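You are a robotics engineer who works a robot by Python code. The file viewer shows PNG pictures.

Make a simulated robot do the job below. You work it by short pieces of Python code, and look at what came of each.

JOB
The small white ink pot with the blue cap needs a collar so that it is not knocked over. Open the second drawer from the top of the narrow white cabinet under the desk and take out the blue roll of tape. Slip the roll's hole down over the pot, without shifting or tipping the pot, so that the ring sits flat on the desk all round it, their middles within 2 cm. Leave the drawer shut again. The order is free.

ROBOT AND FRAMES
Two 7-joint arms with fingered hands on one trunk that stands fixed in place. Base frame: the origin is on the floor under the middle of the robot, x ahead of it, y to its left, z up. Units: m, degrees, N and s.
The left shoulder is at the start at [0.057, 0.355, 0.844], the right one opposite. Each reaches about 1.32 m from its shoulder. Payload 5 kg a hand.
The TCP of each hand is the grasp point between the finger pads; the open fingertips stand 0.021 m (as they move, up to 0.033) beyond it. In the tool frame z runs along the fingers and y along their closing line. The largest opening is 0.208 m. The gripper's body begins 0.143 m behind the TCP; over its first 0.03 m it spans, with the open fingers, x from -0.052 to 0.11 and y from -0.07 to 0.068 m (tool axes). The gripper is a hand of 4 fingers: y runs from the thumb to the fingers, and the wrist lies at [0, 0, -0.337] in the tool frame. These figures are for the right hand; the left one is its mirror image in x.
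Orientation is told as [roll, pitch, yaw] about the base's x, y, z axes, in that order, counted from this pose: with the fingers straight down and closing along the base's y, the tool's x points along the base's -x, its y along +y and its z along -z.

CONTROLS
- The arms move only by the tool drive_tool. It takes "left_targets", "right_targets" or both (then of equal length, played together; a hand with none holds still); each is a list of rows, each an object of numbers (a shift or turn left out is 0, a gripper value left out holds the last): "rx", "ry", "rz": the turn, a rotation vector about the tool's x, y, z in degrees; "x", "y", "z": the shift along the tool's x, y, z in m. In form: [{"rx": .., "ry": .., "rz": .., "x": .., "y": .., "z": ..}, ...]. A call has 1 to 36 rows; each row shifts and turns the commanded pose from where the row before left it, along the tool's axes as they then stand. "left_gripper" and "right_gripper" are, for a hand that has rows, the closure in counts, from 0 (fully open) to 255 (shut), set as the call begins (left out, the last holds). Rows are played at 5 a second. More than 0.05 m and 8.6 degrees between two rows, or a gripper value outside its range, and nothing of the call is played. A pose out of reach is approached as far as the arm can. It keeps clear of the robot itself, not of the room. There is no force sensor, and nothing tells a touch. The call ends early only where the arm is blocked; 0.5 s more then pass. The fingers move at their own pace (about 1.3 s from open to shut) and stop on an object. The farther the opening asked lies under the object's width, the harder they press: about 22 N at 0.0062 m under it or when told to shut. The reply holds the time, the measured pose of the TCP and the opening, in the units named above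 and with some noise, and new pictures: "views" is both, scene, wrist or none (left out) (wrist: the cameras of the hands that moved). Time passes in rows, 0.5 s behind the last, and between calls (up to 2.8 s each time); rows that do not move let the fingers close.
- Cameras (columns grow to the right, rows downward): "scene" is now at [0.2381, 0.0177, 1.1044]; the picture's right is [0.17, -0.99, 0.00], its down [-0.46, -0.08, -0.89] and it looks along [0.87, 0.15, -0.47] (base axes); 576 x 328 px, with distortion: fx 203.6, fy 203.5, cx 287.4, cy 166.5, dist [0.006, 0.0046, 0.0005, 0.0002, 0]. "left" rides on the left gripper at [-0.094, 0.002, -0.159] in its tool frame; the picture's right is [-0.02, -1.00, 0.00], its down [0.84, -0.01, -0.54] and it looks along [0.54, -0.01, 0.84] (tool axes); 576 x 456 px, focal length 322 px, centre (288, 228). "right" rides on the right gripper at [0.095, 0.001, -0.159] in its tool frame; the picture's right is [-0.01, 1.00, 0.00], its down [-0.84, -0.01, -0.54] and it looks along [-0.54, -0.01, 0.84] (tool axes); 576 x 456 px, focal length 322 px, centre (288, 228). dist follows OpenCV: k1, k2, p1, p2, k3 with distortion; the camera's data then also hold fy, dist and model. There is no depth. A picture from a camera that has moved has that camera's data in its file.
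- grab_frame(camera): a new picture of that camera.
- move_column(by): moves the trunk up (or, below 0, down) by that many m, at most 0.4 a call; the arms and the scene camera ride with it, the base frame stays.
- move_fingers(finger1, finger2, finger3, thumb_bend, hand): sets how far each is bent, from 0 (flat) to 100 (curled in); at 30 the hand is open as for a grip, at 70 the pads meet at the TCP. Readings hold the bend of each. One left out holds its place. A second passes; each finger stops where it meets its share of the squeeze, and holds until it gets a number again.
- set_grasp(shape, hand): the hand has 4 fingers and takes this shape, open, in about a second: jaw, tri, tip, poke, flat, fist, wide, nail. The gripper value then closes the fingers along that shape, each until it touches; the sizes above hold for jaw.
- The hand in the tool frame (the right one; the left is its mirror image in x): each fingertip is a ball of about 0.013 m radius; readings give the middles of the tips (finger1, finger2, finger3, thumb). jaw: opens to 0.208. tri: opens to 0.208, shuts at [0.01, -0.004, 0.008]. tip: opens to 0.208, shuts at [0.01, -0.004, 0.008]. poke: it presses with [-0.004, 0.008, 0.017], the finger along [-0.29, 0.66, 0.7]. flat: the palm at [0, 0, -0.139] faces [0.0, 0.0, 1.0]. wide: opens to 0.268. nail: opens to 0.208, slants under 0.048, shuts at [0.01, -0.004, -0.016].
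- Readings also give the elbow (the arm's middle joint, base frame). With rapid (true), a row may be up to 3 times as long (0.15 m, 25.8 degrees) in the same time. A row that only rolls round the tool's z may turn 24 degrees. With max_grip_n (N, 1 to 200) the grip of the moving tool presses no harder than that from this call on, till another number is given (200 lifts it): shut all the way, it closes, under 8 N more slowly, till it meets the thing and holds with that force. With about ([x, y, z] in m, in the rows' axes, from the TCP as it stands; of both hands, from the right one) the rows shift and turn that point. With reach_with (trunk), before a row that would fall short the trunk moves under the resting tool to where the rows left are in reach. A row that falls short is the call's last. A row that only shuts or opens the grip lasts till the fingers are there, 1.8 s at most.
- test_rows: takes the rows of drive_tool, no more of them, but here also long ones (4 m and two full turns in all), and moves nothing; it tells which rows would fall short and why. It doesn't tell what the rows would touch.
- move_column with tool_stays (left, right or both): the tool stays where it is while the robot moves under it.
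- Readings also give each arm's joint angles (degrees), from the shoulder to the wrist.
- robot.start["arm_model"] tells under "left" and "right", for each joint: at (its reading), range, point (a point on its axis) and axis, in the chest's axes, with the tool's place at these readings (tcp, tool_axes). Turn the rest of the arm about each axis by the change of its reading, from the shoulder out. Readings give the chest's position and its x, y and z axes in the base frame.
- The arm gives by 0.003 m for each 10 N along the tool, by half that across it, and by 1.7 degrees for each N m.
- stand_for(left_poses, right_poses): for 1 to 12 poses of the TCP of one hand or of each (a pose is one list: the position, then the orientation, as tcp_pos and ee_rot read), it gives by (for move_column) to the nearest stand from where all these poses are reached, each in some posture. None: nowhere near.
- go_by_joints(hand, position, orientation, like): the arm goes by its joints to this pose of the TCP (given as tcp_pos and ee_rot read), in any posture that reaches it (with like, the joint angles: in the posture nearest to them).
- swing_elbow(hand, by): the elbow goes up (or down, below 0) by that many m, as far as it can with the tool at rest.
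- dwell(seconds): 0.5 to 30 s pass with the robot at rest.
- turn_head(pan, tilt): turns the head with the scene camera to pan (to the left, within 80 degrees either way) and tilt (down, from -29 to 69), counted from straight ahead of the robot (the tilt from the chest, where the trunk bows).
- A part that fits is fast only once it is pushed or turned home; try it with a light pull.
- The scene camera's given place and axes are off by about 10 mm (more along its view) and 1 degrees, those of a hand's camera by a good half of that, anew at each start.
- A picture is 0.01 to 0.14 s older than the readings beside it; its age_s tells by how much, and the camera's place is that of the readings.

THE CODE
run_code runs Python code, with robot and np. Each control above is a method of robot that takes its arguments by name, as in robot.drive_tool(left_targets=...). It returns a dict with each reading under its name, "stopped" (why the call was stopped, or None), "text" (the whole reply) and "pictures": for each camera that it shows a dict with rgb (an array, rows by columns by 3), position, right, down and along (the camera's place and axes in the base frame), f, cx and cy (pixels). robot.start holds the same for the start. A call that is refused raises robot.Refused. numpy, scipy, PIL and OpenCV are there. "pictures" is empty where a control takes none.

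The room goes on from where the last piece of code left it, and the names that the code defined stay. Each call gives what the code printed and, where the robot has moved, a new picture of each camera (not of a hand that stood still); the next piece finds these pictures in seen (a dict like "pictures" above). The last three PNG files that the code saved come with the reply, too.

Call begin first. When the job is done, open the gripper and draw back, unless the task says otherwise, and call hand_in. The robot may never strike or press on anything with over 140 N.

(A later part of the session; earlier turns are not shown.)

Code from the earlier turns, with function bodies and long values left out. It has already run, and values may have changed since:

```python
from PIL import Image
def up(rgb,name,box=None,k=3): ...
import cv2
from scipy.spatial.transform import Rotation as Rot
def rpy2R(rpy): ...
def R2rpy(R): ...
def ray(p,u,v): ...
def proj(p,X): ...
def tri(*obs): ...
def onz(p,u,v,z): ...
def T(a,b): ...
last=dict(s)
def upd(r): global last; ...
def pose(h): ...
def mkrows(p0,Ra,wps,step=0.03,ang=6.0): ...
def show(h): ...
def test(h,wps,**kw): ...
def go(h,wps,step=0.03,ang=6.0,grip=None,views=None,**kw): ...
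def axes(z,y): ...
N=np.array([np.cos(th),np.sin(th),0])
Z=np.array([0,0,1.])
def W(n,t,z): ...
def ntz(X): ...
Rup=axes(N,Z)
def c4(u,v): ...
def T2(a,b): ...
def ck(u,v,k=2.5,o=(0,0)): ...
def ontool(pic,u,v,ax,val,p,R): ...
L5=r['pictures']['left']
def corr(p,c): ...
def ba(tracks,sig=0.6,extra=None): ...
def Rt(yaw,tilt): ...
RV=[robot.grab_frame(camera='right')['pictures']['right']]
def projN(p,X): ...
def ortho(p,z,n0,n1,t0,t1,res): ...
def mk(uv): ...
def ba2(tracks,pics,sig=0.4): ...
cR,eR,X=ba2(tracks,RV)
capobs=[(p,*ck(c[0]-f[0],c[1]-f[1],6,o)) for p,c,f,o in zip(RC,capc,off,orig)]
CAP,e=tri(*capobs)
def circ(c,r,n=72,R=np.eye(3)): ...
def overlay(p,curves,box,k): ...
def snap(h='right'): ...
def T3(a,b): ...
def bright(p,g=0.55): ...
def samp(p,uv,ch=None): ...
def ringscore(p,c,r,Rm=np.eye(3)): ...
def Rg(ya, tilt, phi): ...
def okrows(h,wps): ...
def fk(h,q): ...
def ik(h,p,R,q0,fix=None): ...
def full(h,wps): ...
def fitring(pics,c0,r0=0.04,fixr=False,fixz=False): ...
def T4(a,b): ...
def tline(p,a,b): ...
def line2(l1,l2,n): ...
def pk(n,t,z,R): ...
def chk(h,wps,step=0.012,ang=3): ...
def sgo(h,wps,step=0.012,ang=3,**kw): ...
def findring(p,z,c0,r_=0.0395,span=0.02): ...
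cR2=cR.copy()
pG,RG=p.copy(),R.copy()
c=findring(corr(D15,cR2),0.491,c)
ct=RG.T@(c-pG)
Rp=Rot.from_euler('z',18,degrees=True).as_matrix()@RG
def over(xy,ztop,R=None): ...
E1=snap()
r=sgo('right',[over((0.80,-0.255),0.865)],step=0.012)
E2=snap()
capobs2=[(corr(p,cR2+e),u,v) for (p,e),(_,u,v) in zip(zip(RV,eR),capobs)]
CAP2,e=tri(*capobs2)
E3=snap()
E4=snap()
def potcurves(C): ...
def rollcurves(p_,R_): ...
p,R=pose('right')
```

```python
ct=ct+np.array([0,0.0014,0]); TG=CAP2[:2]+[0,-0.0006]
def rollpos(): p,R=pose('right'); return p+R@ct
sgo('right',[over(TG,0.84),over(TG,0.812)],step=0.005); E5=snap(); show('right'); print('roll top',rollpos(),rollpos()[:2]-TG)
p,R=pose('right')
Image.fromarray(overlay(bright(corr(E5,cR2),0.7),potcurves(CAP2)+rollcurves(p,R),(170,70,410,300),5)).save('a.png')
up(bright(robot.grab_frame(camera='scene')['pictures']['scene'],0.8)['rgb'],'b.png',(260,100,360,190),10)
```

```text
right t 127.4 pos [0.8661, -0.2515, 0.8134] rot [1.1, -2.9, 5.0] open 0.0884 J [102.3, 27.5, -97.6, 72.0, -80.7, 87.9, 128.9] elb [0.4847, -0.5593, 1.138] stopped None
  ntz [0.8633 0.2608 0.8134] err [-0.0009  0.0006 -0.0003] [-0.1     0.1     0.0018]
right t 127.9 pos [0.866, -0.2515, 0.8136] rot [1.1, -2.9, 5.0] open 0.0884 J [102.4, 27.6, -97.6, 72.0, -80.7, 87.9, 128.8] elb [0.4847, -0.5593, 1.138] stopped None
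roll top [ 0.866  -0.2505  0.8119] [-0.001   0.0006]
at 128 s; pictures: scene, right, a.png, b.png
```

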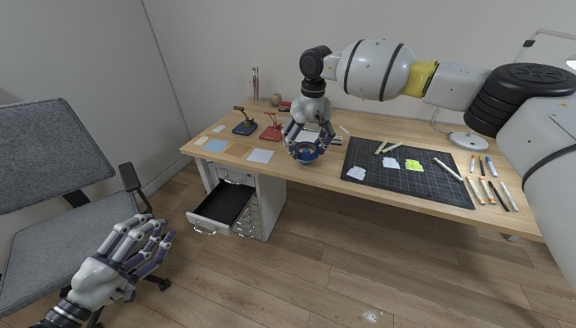

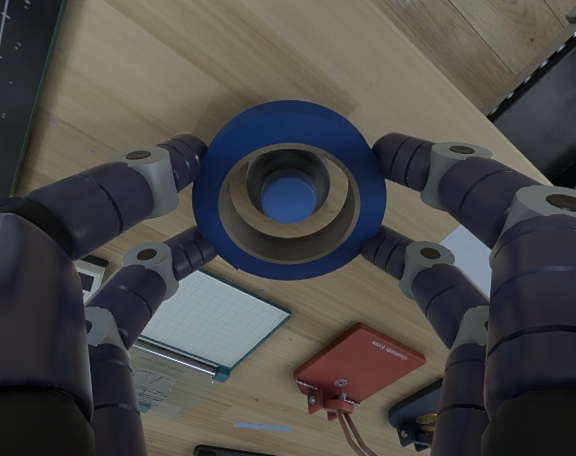

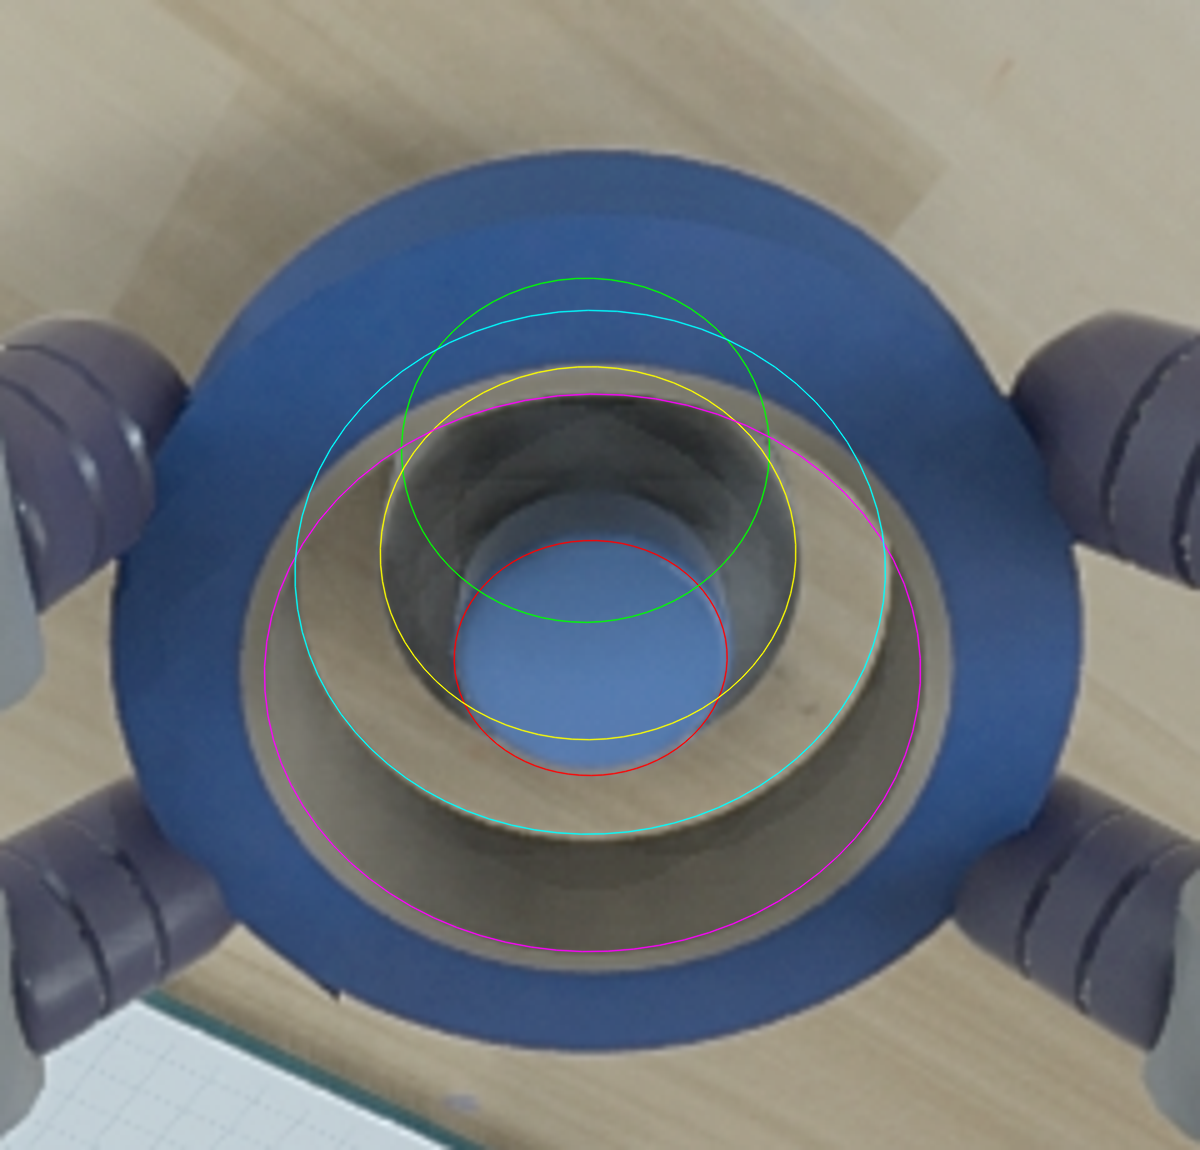

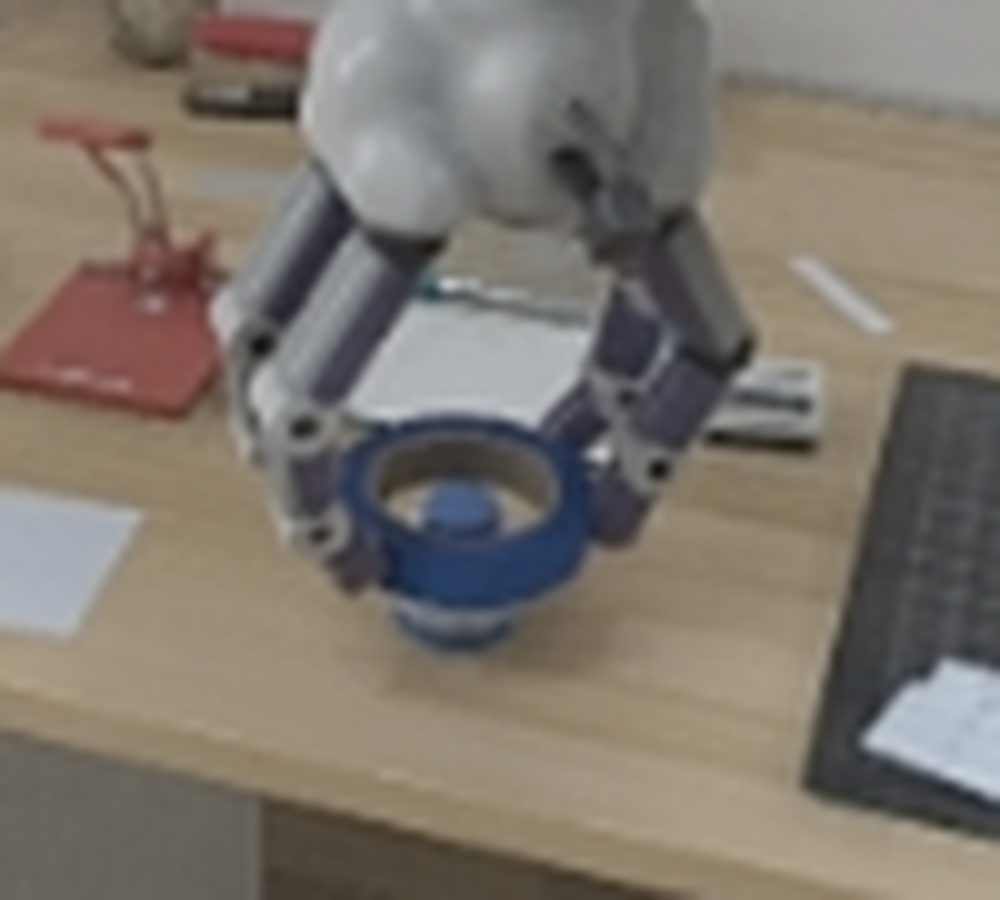

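```python
def rel(h,d,n,**kw):
    p,R=pose(h); t=R.T@np.array(d,float)/n
    return upd(robot.drive_tool(**{h+'_targets':[dict(x=float(t[0]),y=float(t[1]),z=float(t[2]))]*n},**kw))
rel('right',[0.0005,0,-0.021],6); E6=snap(); print(rollpos(),last['right_ee_rot']); pr6=pose('right')
rel('right',[0,0,-0.020],6); E7=snap(); print(rollpos(),last['right_ee_rot']); pr7=pose('right')
Image.fromarray(np.hstack([overlay(bright(corr(E,cR2),0.7),potcurves(CAP2)+rollcurves(*pr),(180,80,400,300),3.6) for E,pr in ((E6,pr6),(E7,pr7))])).save('a.png')
up(bright(robot.grab_frame(camera='scene')['pictures']['scene'],0.8)['rgb'],'b.png',(260,100,360,190),10)
```

```text
[ 0.8662 -0.251   0.79  ] [1.1, -2.9, 5.0]
[ 0.8655 -0.2521  0.7694] [1.1, -2.9, 5.0]
at 132 s; pictures: scene, right, a.png, b.png
```

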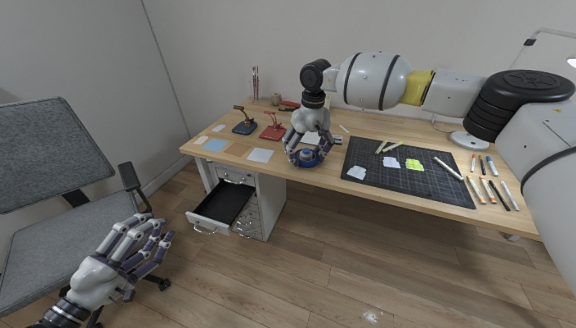

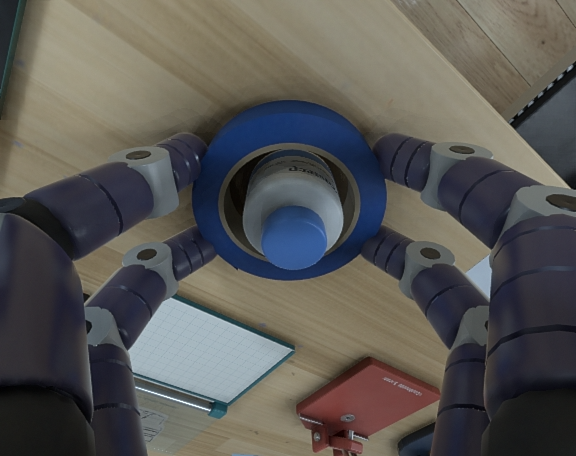

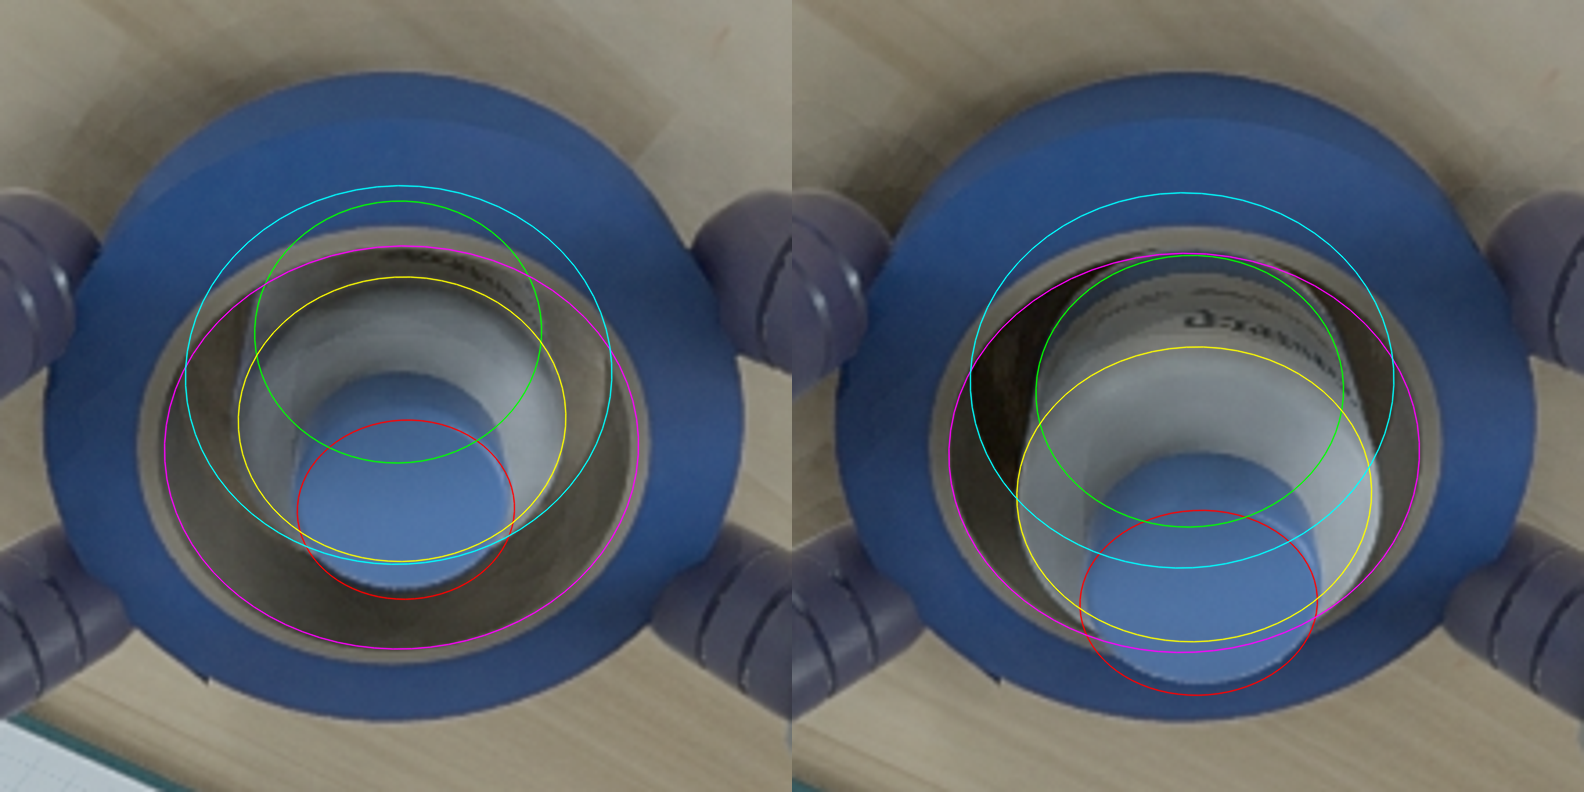

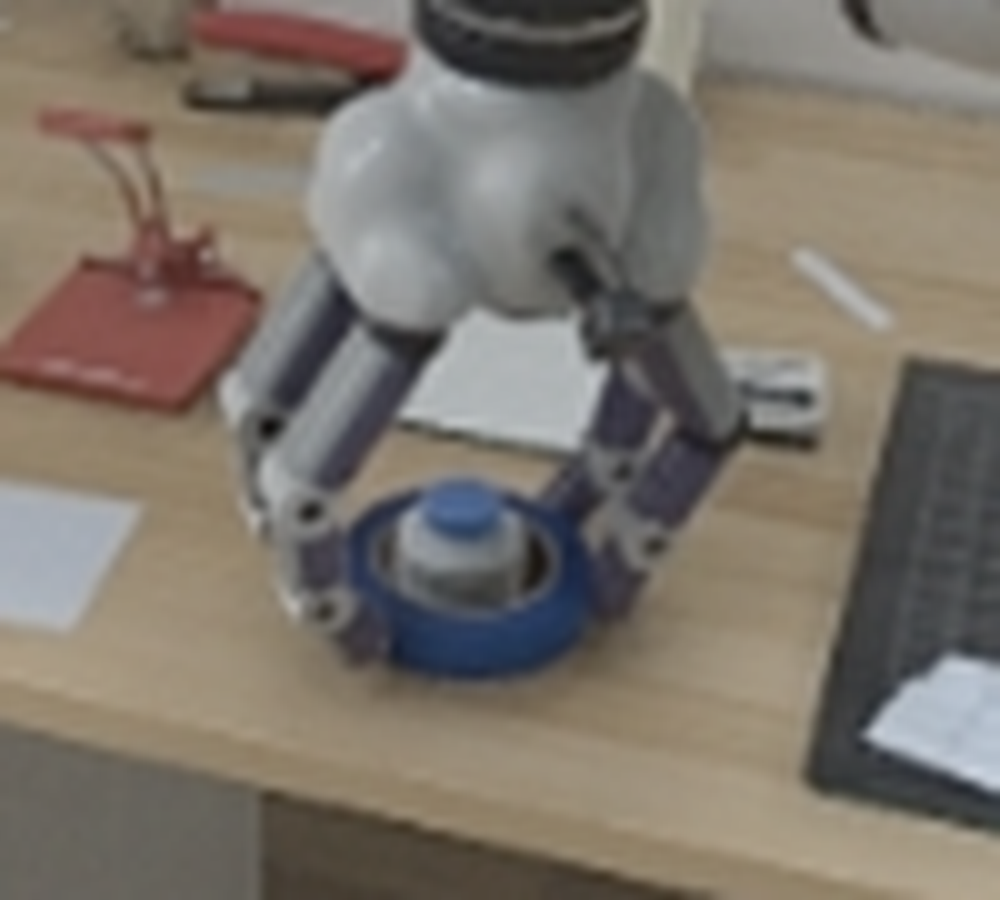

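```python
zs=[rollpos()[2]]
for i in range(4):
    rel('right',[0,0.0003,-0.002],2); upd(robot.dwell(seconds=0.5)); zs.append(rollpos()[2]); print(rollpos(),last['right_ee_rot'],last['right_opening'])
    if i>=1 and (zs[0]-zs[-1])<0.002*(i+1)-0.0018: print('contact'); break
E8=robot.grab_frame(camera='right')['pictures']['right']
up(np.hstack([bright(E,0.7)['rgb'][60:320,150:430] for E in (E7,E8)]),'a.png',k=3)
```

```text
[ 0.8649 -0.2514  0.768 ] [1.1, -2.9, 5.0] 0.0886
[ 0.8671 -0.2518  0.7661] [1.1, -2.9, 5.0] 0.0886
[ 0.8673 -0.2514  0.764 ] [1.1, -2.9, 5.0] 0.0886
[ 0.8676 -0.2507  0.7631] [1.0, -2.8, 5.0] 0.0887
at 138 s; pictures: scene, right, a.png
```

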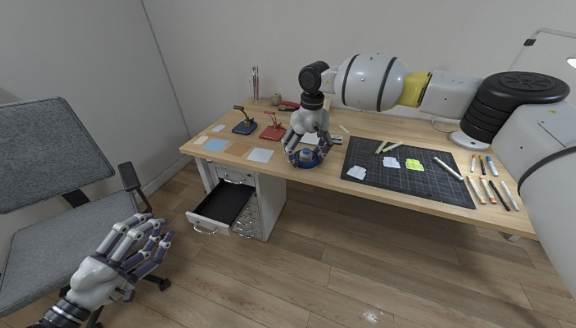

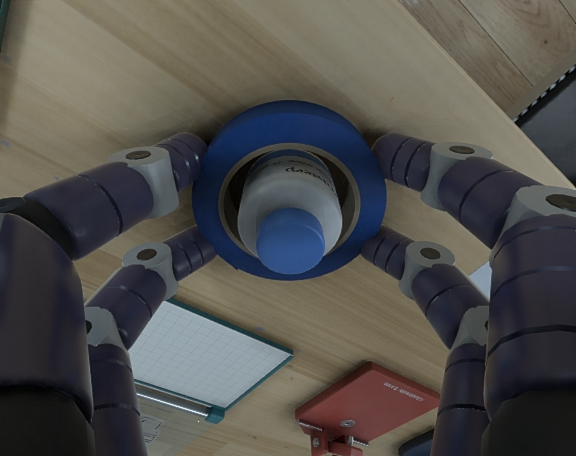

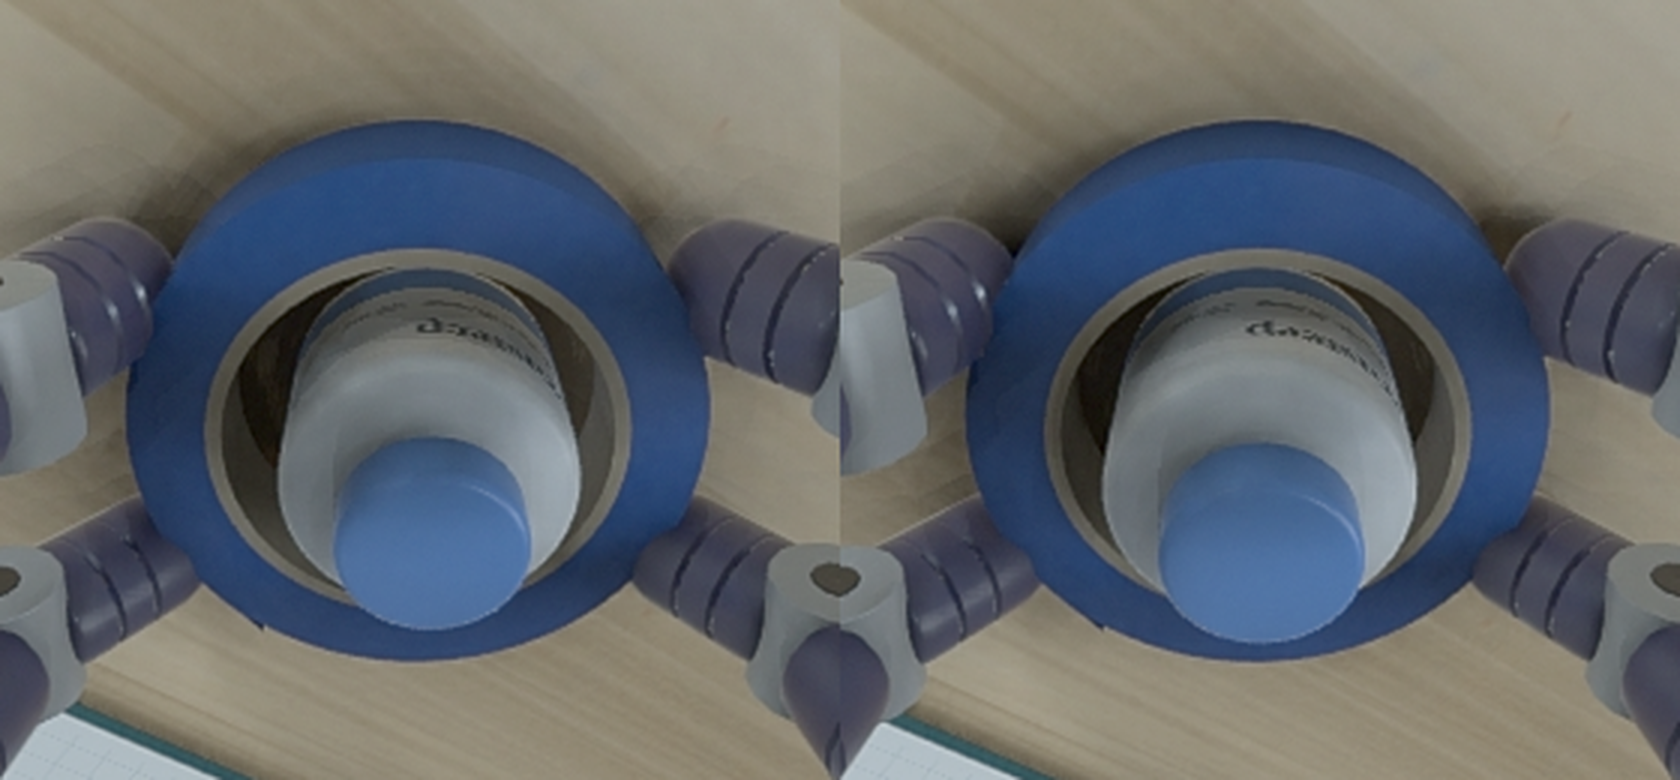

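```python
rel('right',[0,0,-0.0015],2); upd(robot.dwell(seconds=0.5)); print(rollpos(),last['right_ee_rot'],last['right_opening'])
```

```text
[ 0.8665 -0.2507  0.7625] [1.0, -2.8, 5.1] 0.0886
at 139 s; pictures: scene
```

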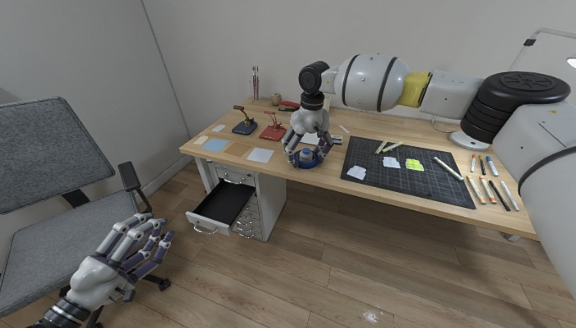

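```python
rel('right',[0,0,0.001],1)
upd(robot.drive_tool(right_targets=[{},{},{}],right_gripper=128)); print(last['right_opening'],rollpos())
upd(robot.drive_tool(right_targets=[{},{}],right_gripper=100)); print(last['right_opening'],rollpos())
E9=snap(); up(bright(E9,0.7)['rgb'],'a.png',k=2.5)
```

```text
0.0966 [ 0.8669 -0.2515  0.7631]
0.1167 [ 0.8669 -0.252   0.7634]
at 143 s; pictures: scene, right, a.png
```

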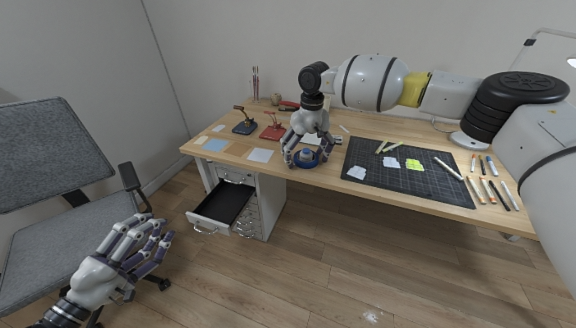

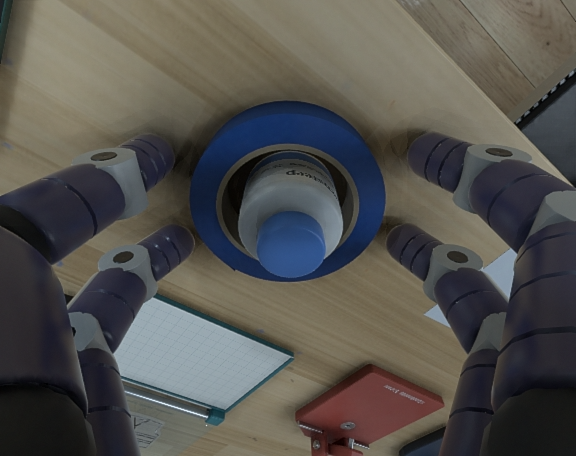

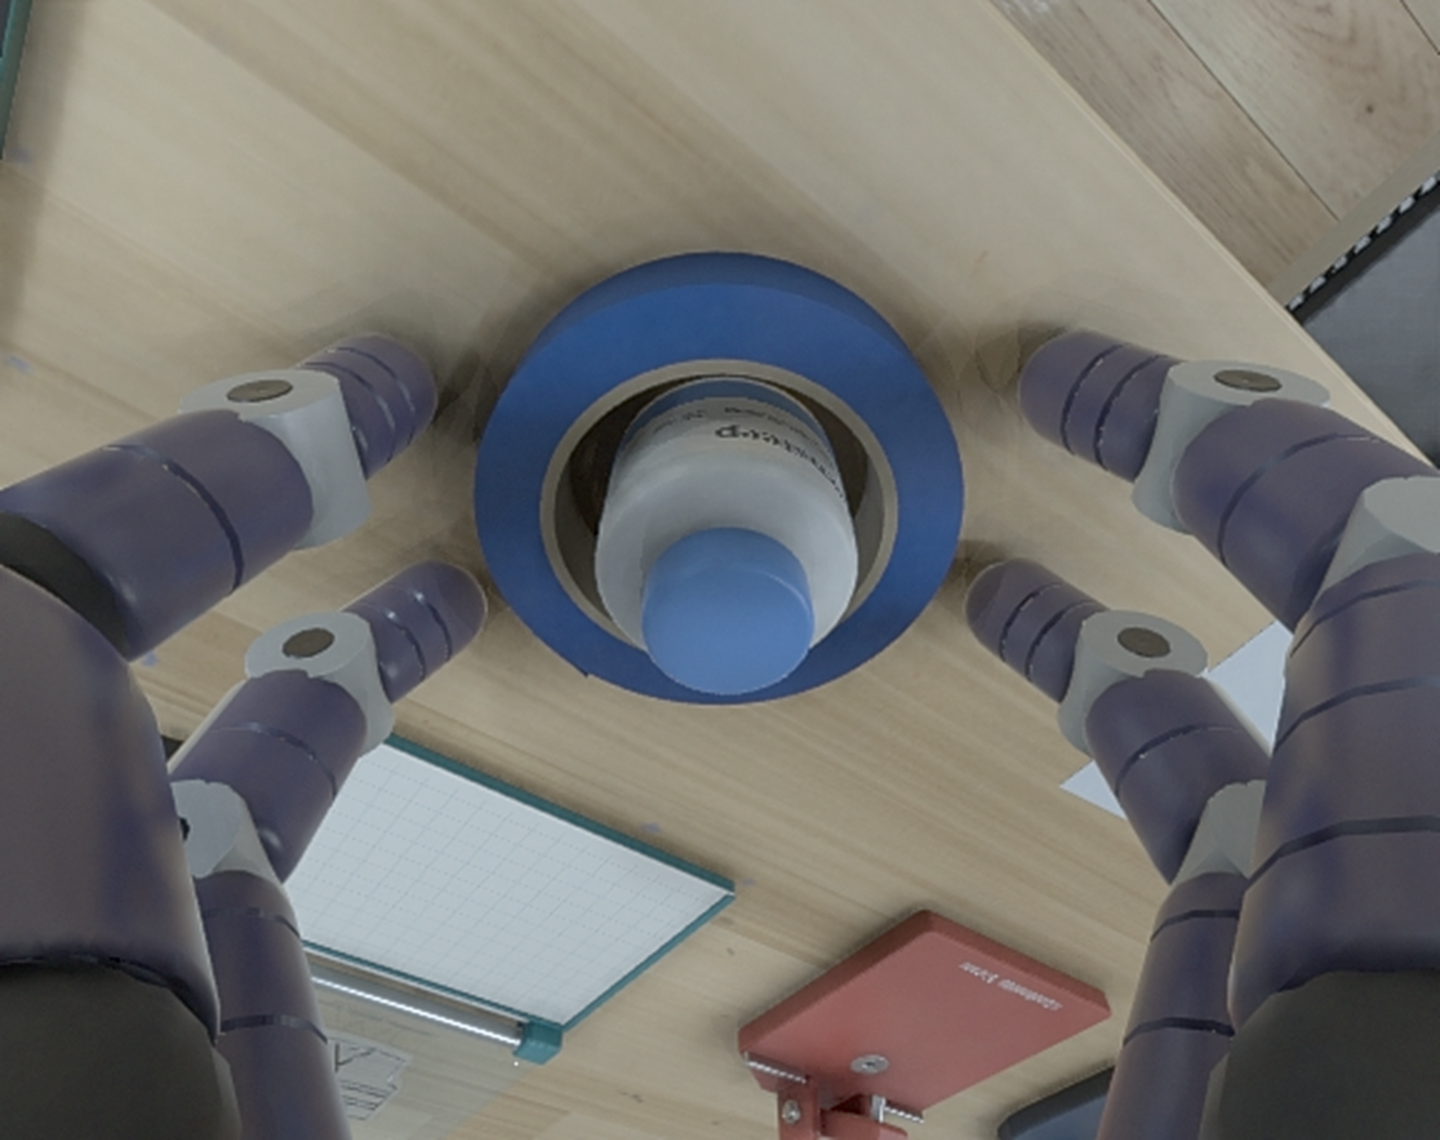

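```python
rel('right',[0,0,0.024],4); rel('right',[0,0,0.066],6); F1=snap()
sgo('right',[([0.76,-0.26,0.90],Rt(4,5))],step=0.02); F2=snap()
sgo('right',[([0.75,-0.36,0.89],Rt(32,12))],step=0.02,grip=0); F3=snap()
Fc=[corr(p,cR2) for p in (F1,F2,F3)]
cF,rF=fitring(Fc,np.array([0.8667,-0.2515,0.763]),0.039); print(cF,cF[:2]-CAP2[:2])
t_=[]
for p in Fc:
    u,v=projN(p,CAP2-[0,0,0.035]).round().astype(int); w=int(0.075*322/((CAP2-p['position'])@p['along']))
    t_.append(cv2.resize(overlay(bright(p,0.8),[circ(CAP2,0.0165),circ(cF,0.056),circ(cF-[0,0,0.025],0.056)],(u-w,v-w,u+w,v+w),540/(2*w)),(540,540)))
Image.fromarray(np.hstack(t_)).save('a.png')
```

```text
right t 148.5 pos [0.7609, -0.2601, 0.898] rot [-0.1, -5.6, 4.4] open 0.1275 J [110.9, 36.3, -96.9, 92.1, -78.3, 91.0, 140.8] elb [0.4336, -0.6266, 1.1866] stopped None
  ntz [0.7798 0.1963 0.898 ] err [ 0.0009 -0.0001 -0.002 ] [ 0.0631 -0.6003 -0.3978]
right t 151.4 pos [0.749, -0.3611, 0.8917] rot [-0.1, -11.8, 31.8] open 0.2074 J [108.7, 50.7, -94.1, 99.7, -81.0, 86.2, 107.5] elb [0.3609, -0.7255, 1.1524] stopped None
  ntz [0.8248 0.1051 0.8917] err [-0.001  -0.0011  0.0017] [0.1412 0.2002 0.1955]
ring [0.8654 0.262  0.7629] 0.0395 [np.float64(45.5), np.float64(46.6), np.float64(45.0)]
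[ 0.8685 -0.2516  0.7629] [ 0.0016 -0.0011]
at 152 s; pictures: scene, right, a.png
```

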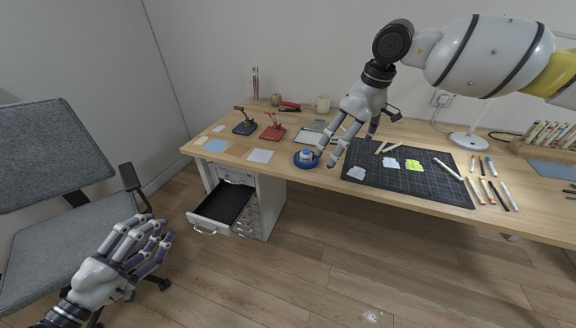

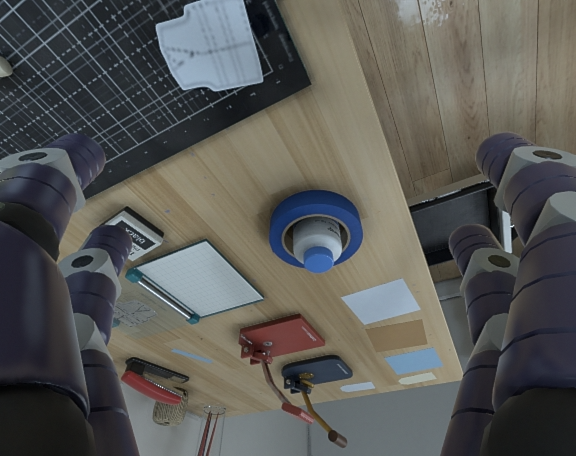

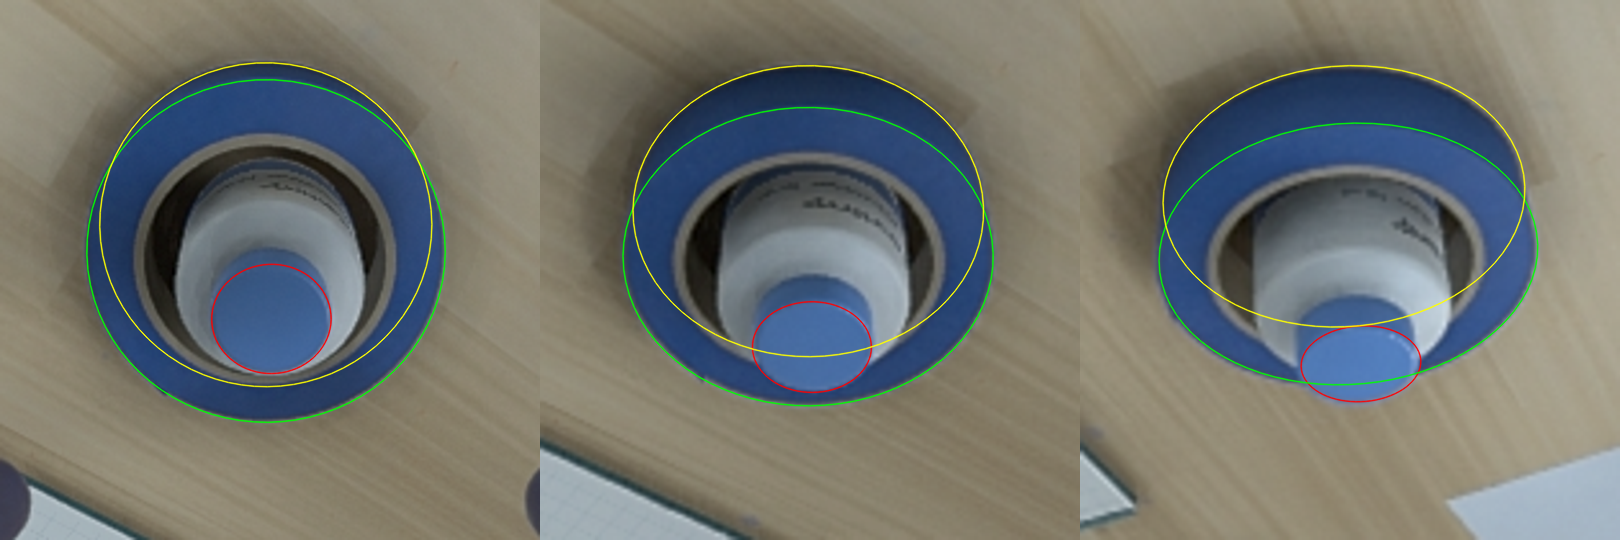

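```python
sgo('right',[([0.62,-0.30,0.95],Rt(15,5))],step=0.025)
r=upd(robot.move_column(by=-0.2,tool_stays='right')); print(r['stopped'],last['trunk travel left (down, up)']); show('right'); show('left')
upd(robot.turn_head(pan=5,tilt=38))
sgo('left',[(W(0.47,0.6295,0.4925),Rup)],step=0.015)
G1=snap('left'); up(G1['rgb'],'a.png',k=2)
```

```text
right t 153.8 pos [0.6198, -0.303, 0.948] rot [0.0, -5.2, 15.2] open 0.2074 J [116.2, 48.4, -93.0, 111.3, -72.5, 95.2, 138.4] elb [0.3586, -0.7139, 1.1979] stopped None
  ntz [0.6848 0.0835 0.948 ] err [-0.0002 -0.003  -0.002 ] [-0.0178 -0.2    -0.1992]
None [-0.225, 0.396]
right t 157.4 pos [0.6211, -0.3034, 0.9487] rot [0.0, -5.0, 15.0] open 0.2074 J [133.7, 43.3, -84.5, 99.1, -61.7, 110.2, 137.5] elb [0.38, -0.6752, 1.0761] stopped None
left t 157.4 pos [0.6617, 0.3204, 0.4992] rot [90.3, -0.1, -123.1] open 0.0408 J [-12.6, 49.9, -8.5, 128.1, -149.6, 0.2, -169.4] elb [-0.0299, 0.739, 0.5215] stopped None
left t 160.3 pos [0.7354, 0.2728, 0.4947] rot [90.0, 0.1, -123.2] open 0.0408 J [2.3, 44.2, -18.1, 122.3, -150.8, 6.6, -170.2] elb [0.0527, 0.6999, 0.4709] stopped None
  ntz [0.4682 0.6293 0.4947] err [-0.0016  0.0008  0.0022] [-0.0002 -0.2     0.1   ]
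at 161 s; pictures: scene, right, left, a.png
```

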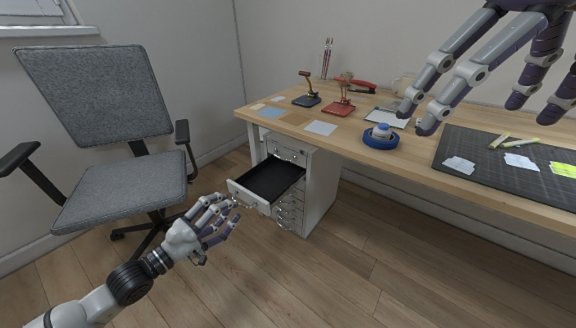

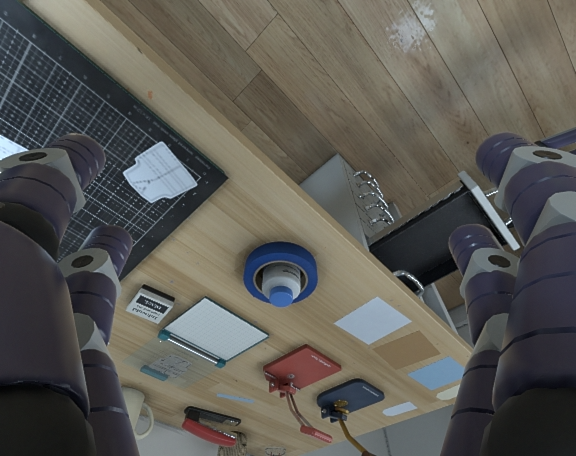

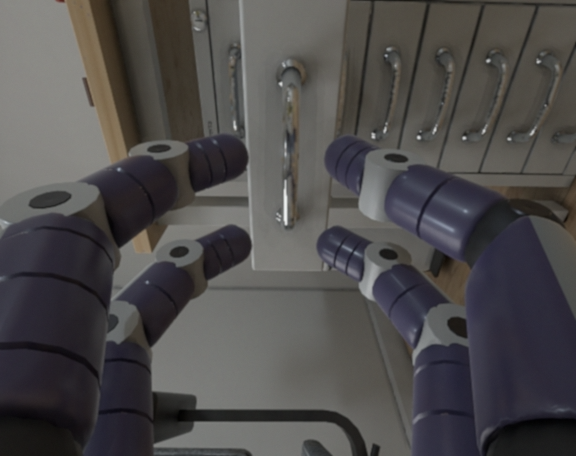

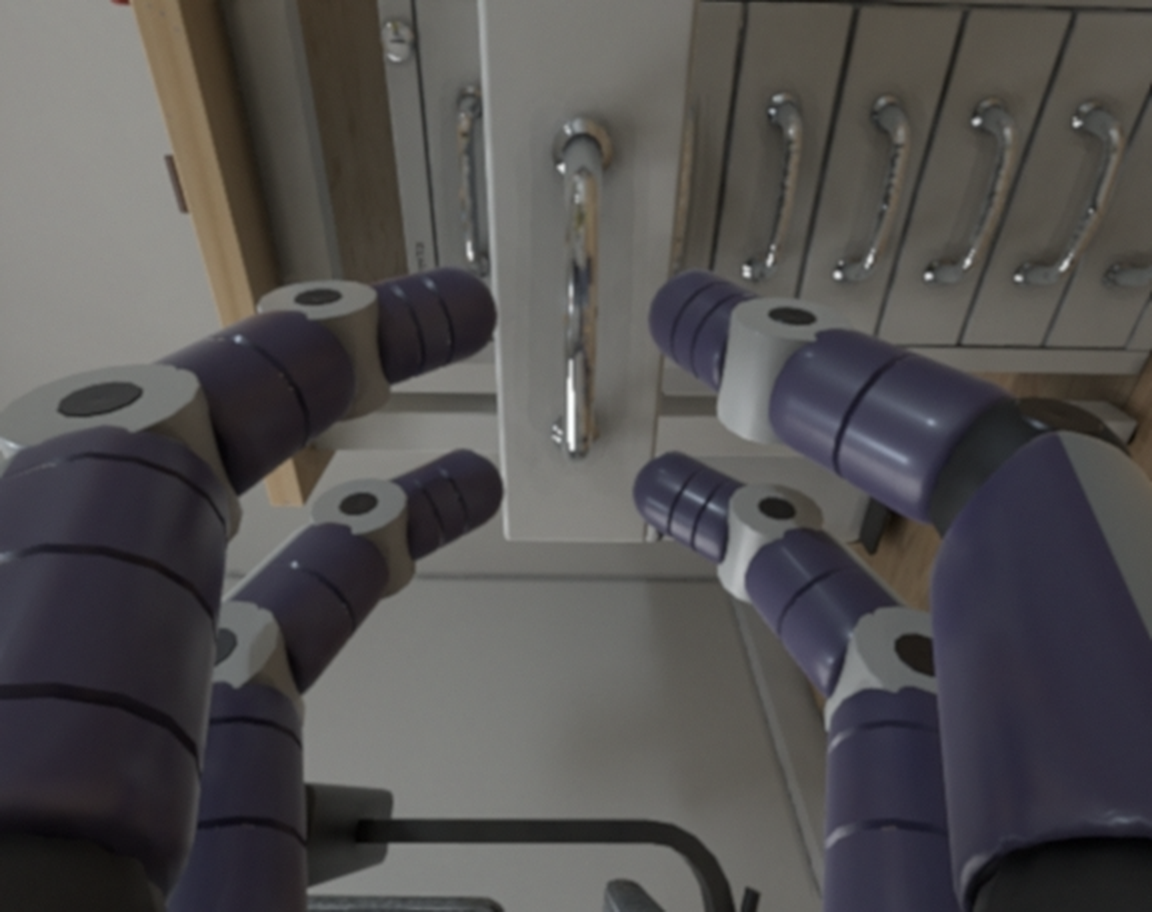

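```python
print(chk('left',[(W(0.525,0.6295,0.4925),Rup),(W(0.80,0.631,0.4925),Rup)]))
sgo('left',[(W(0.524,0.6295,0.4925),Rup)],step=0.008)
upd(robot.drive_tool(left_targets=[{},{},{}],left_gripper=255)); print(last['left_fingertips'])
G2=snap('left')
r=sgo('left',[(W(0.60,0.63,0.4925),Rup)],step=0.008); print(last['left_fingertips'])
G3=snap('left'); up(np.hstack([G2['rgb'],G3['rgb']]),'a.png',k=1.5)
```

```text
every row is in reach
left t 162.7 pos [0.784, 0.2402, 0.4908] rot [90.0, 0.0, -122.6] open 0.0408 J [9.6, 39.3, -22.3, 117.7, -152.0, 9.6, -171.1] elb [0.1004, 0.666, 0.4426] stopped None
  ntz [0.5267 0.6284 0.4908] err [ 0.0017 -0.0024 -0.0017] [ 0.   0.4 -0. ]
[[-0.0296, 0.0109, 0.0079], [0.0289, 0.0091, 0.0067], [0.0288, -0.0062, 0.0069], [-0.0302, -0.0089, 0.0075]]
left t 168.3 pos [0.8461, 0.2018, 0.4911] rot [90.1, -0.2, -122.9] open 0.0 J [18.6, 34.8, -27.4, 110.8, -152.1, 11.2, -171.6] elb [0.1655, 0.6296, 0.4294] stopped None
  ntz [0.5997 0.6301 0.4911] err [-0.0002  0.0002 -0.0014] [-0.1002  0.1002 -0.1999]
[[-0.0293, 0.0093, 0.0083], [0.0289, 0.0091, 0.0067], [0.0288, -0.0062, 0.0069], [-0.0302, -0.0089, 0.0075]]
at 169 s; pictures: scene, left, a.png
```

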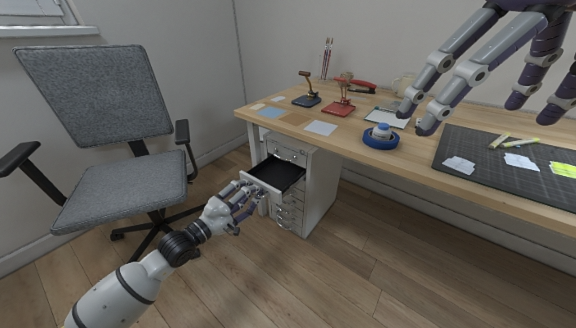

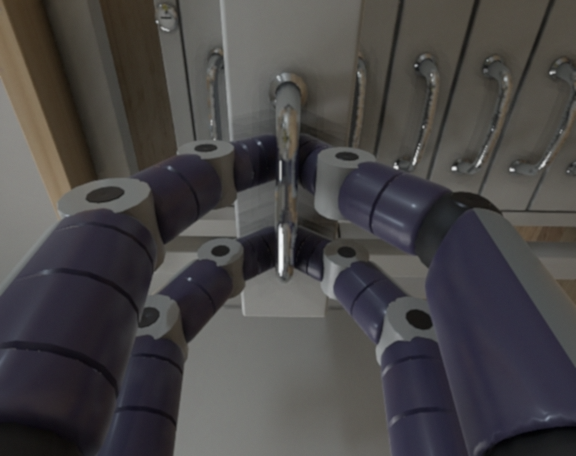

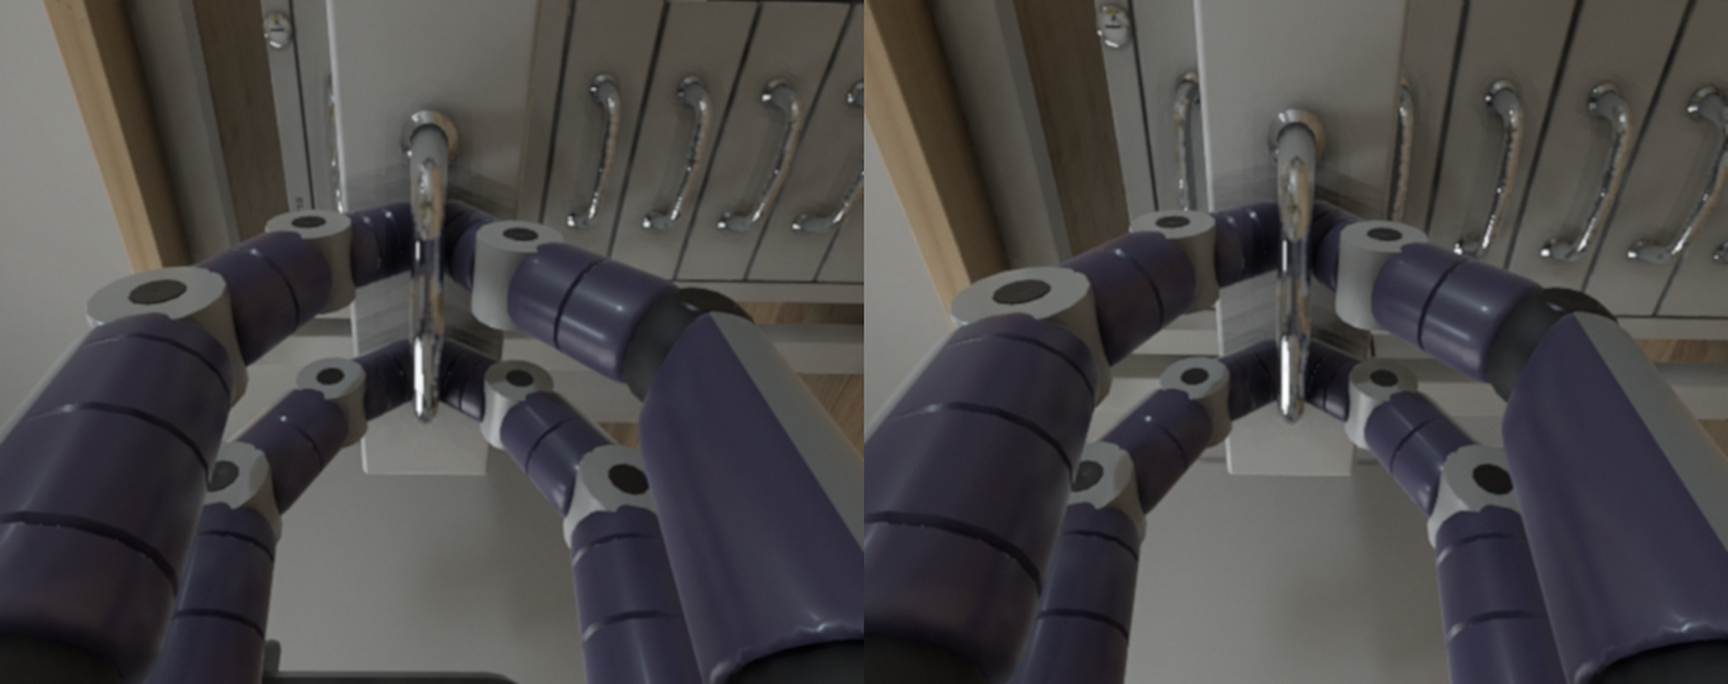

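```python
r=sgo('left',[(W(0.775,0.6305,0.4925),Rup)],step=0.01); G4=snap('left')
if r:
    r=sgo('left',[(W(0.790,0.6305,0.4925),Rup)],step=0.003); G5=snap('left'); print(ntz(pose('left')[0]),last['left_fingertips'])
    up(np.hstack([G4['rgb'],G5['rgb']]),'a.png',k=1.5)
```

```text
left t 172.7 pos [0.9941, 0.1083, 0.4936] rot [90.0, 0.1, -123.0] open 0.0 J [37.3, 23.6, -37.4, 89.9, -151.9, 9.8, -172.8] elb [0.3165, 0.5388, 0.4458] stopped None
  ntz [0.7747 0.6323 0.4936] err [0.0007 0.0016 0.0011] [ 0.  -0.   0.1]
left t 174.7 pos [1.0068, 0.0983, 0.4923] rot [90.1, 0.3, -123.2] open 0.0 J [38.8, 22.6, -38.2, 87.8, -151.9, 9.3, -172.9] elb [0.3252, 0.5312, 0.4446] stopped None
  ntz [0.7908 0.6308 0.4923] err [ 0.0009 -0.0002 -0.0002] [-0.1005 -0.2003  0.2998]
[0.7908 0.631  0.4922] [[-0.0293, 0.0093, 0.0083], [0.0289, 0.0091, 0.0067], [0.0288, -0.0062, 0.0069], [-0.0287, -0.0084, 0.008]]
at 175 s; pictures: scene, left, a.png
```

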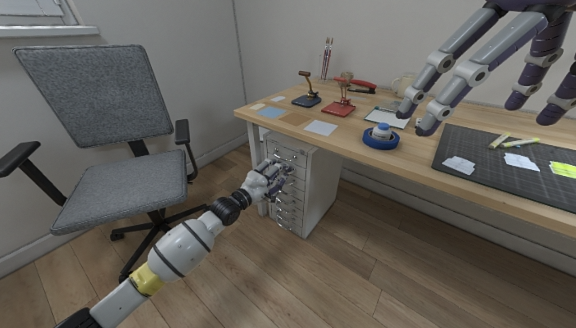

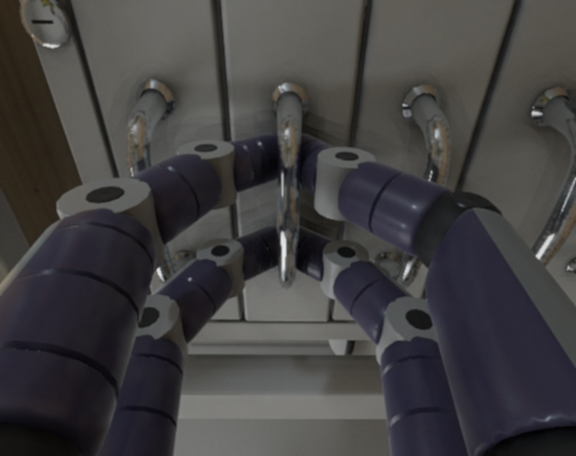

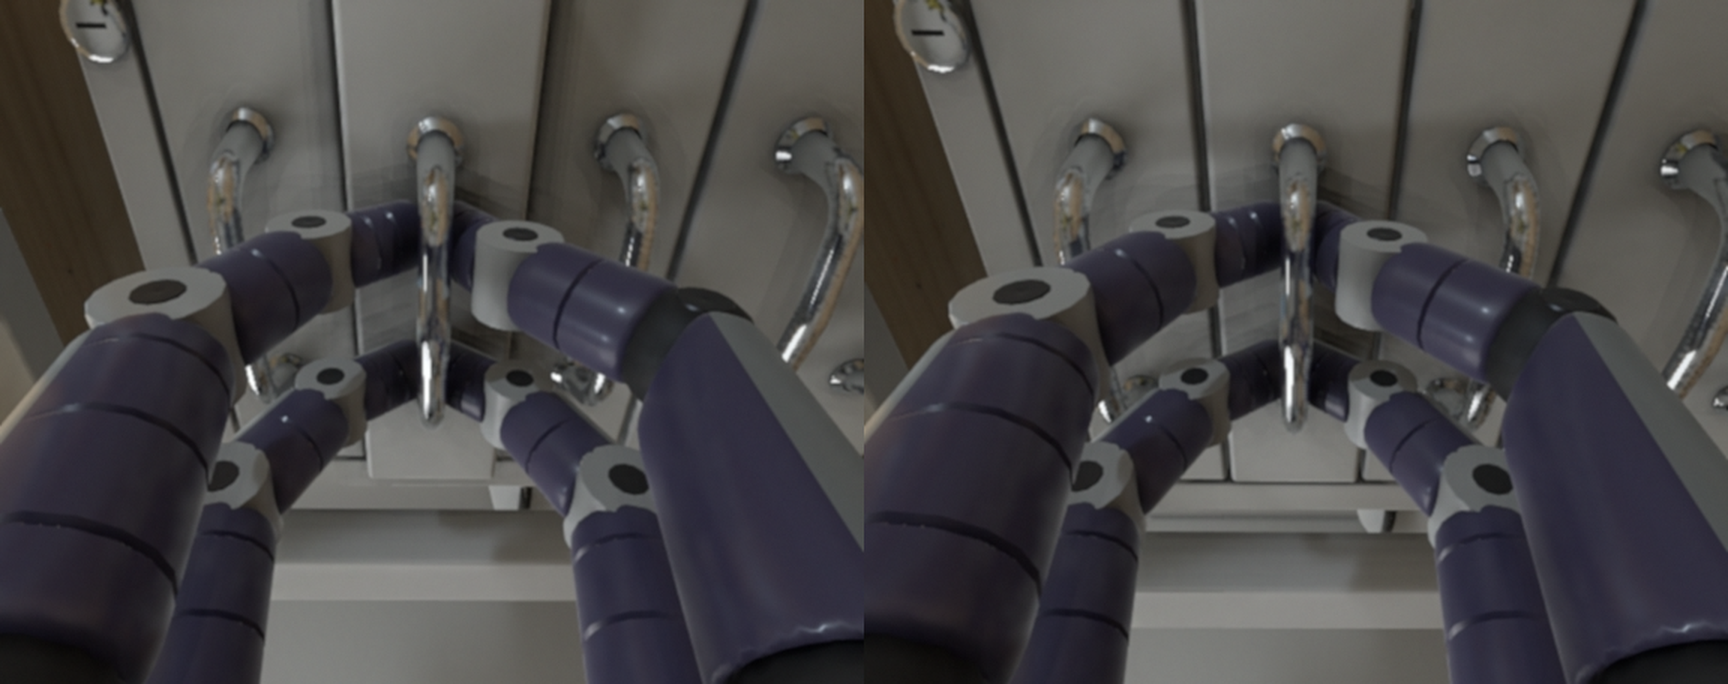

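```python
rel('left',0.002*N,2)
upd(robot.drive_tool(left_targets=[{},{},{},{}],left_gripper=226)); print(last['left_opening'],ntz(pose('left')[0]))
G6=snap('left')
rel('left',-0.038*N,8); G7=snap('left'); print(ntz(pose('left')[0]))
up(np.hstack([G6['rgb'],G7['rgb']]),'a.png',k=1.5)
up(np.hstack([L5['rgb'],G7['rgb']]),'b.png',k=1.5)
```

```text
0.0236 [0.7896 0.6307 0.4923]
[0.753  0.6295 0.4929]
at 181 s; pictures: scene, left, a.png, b.png
```

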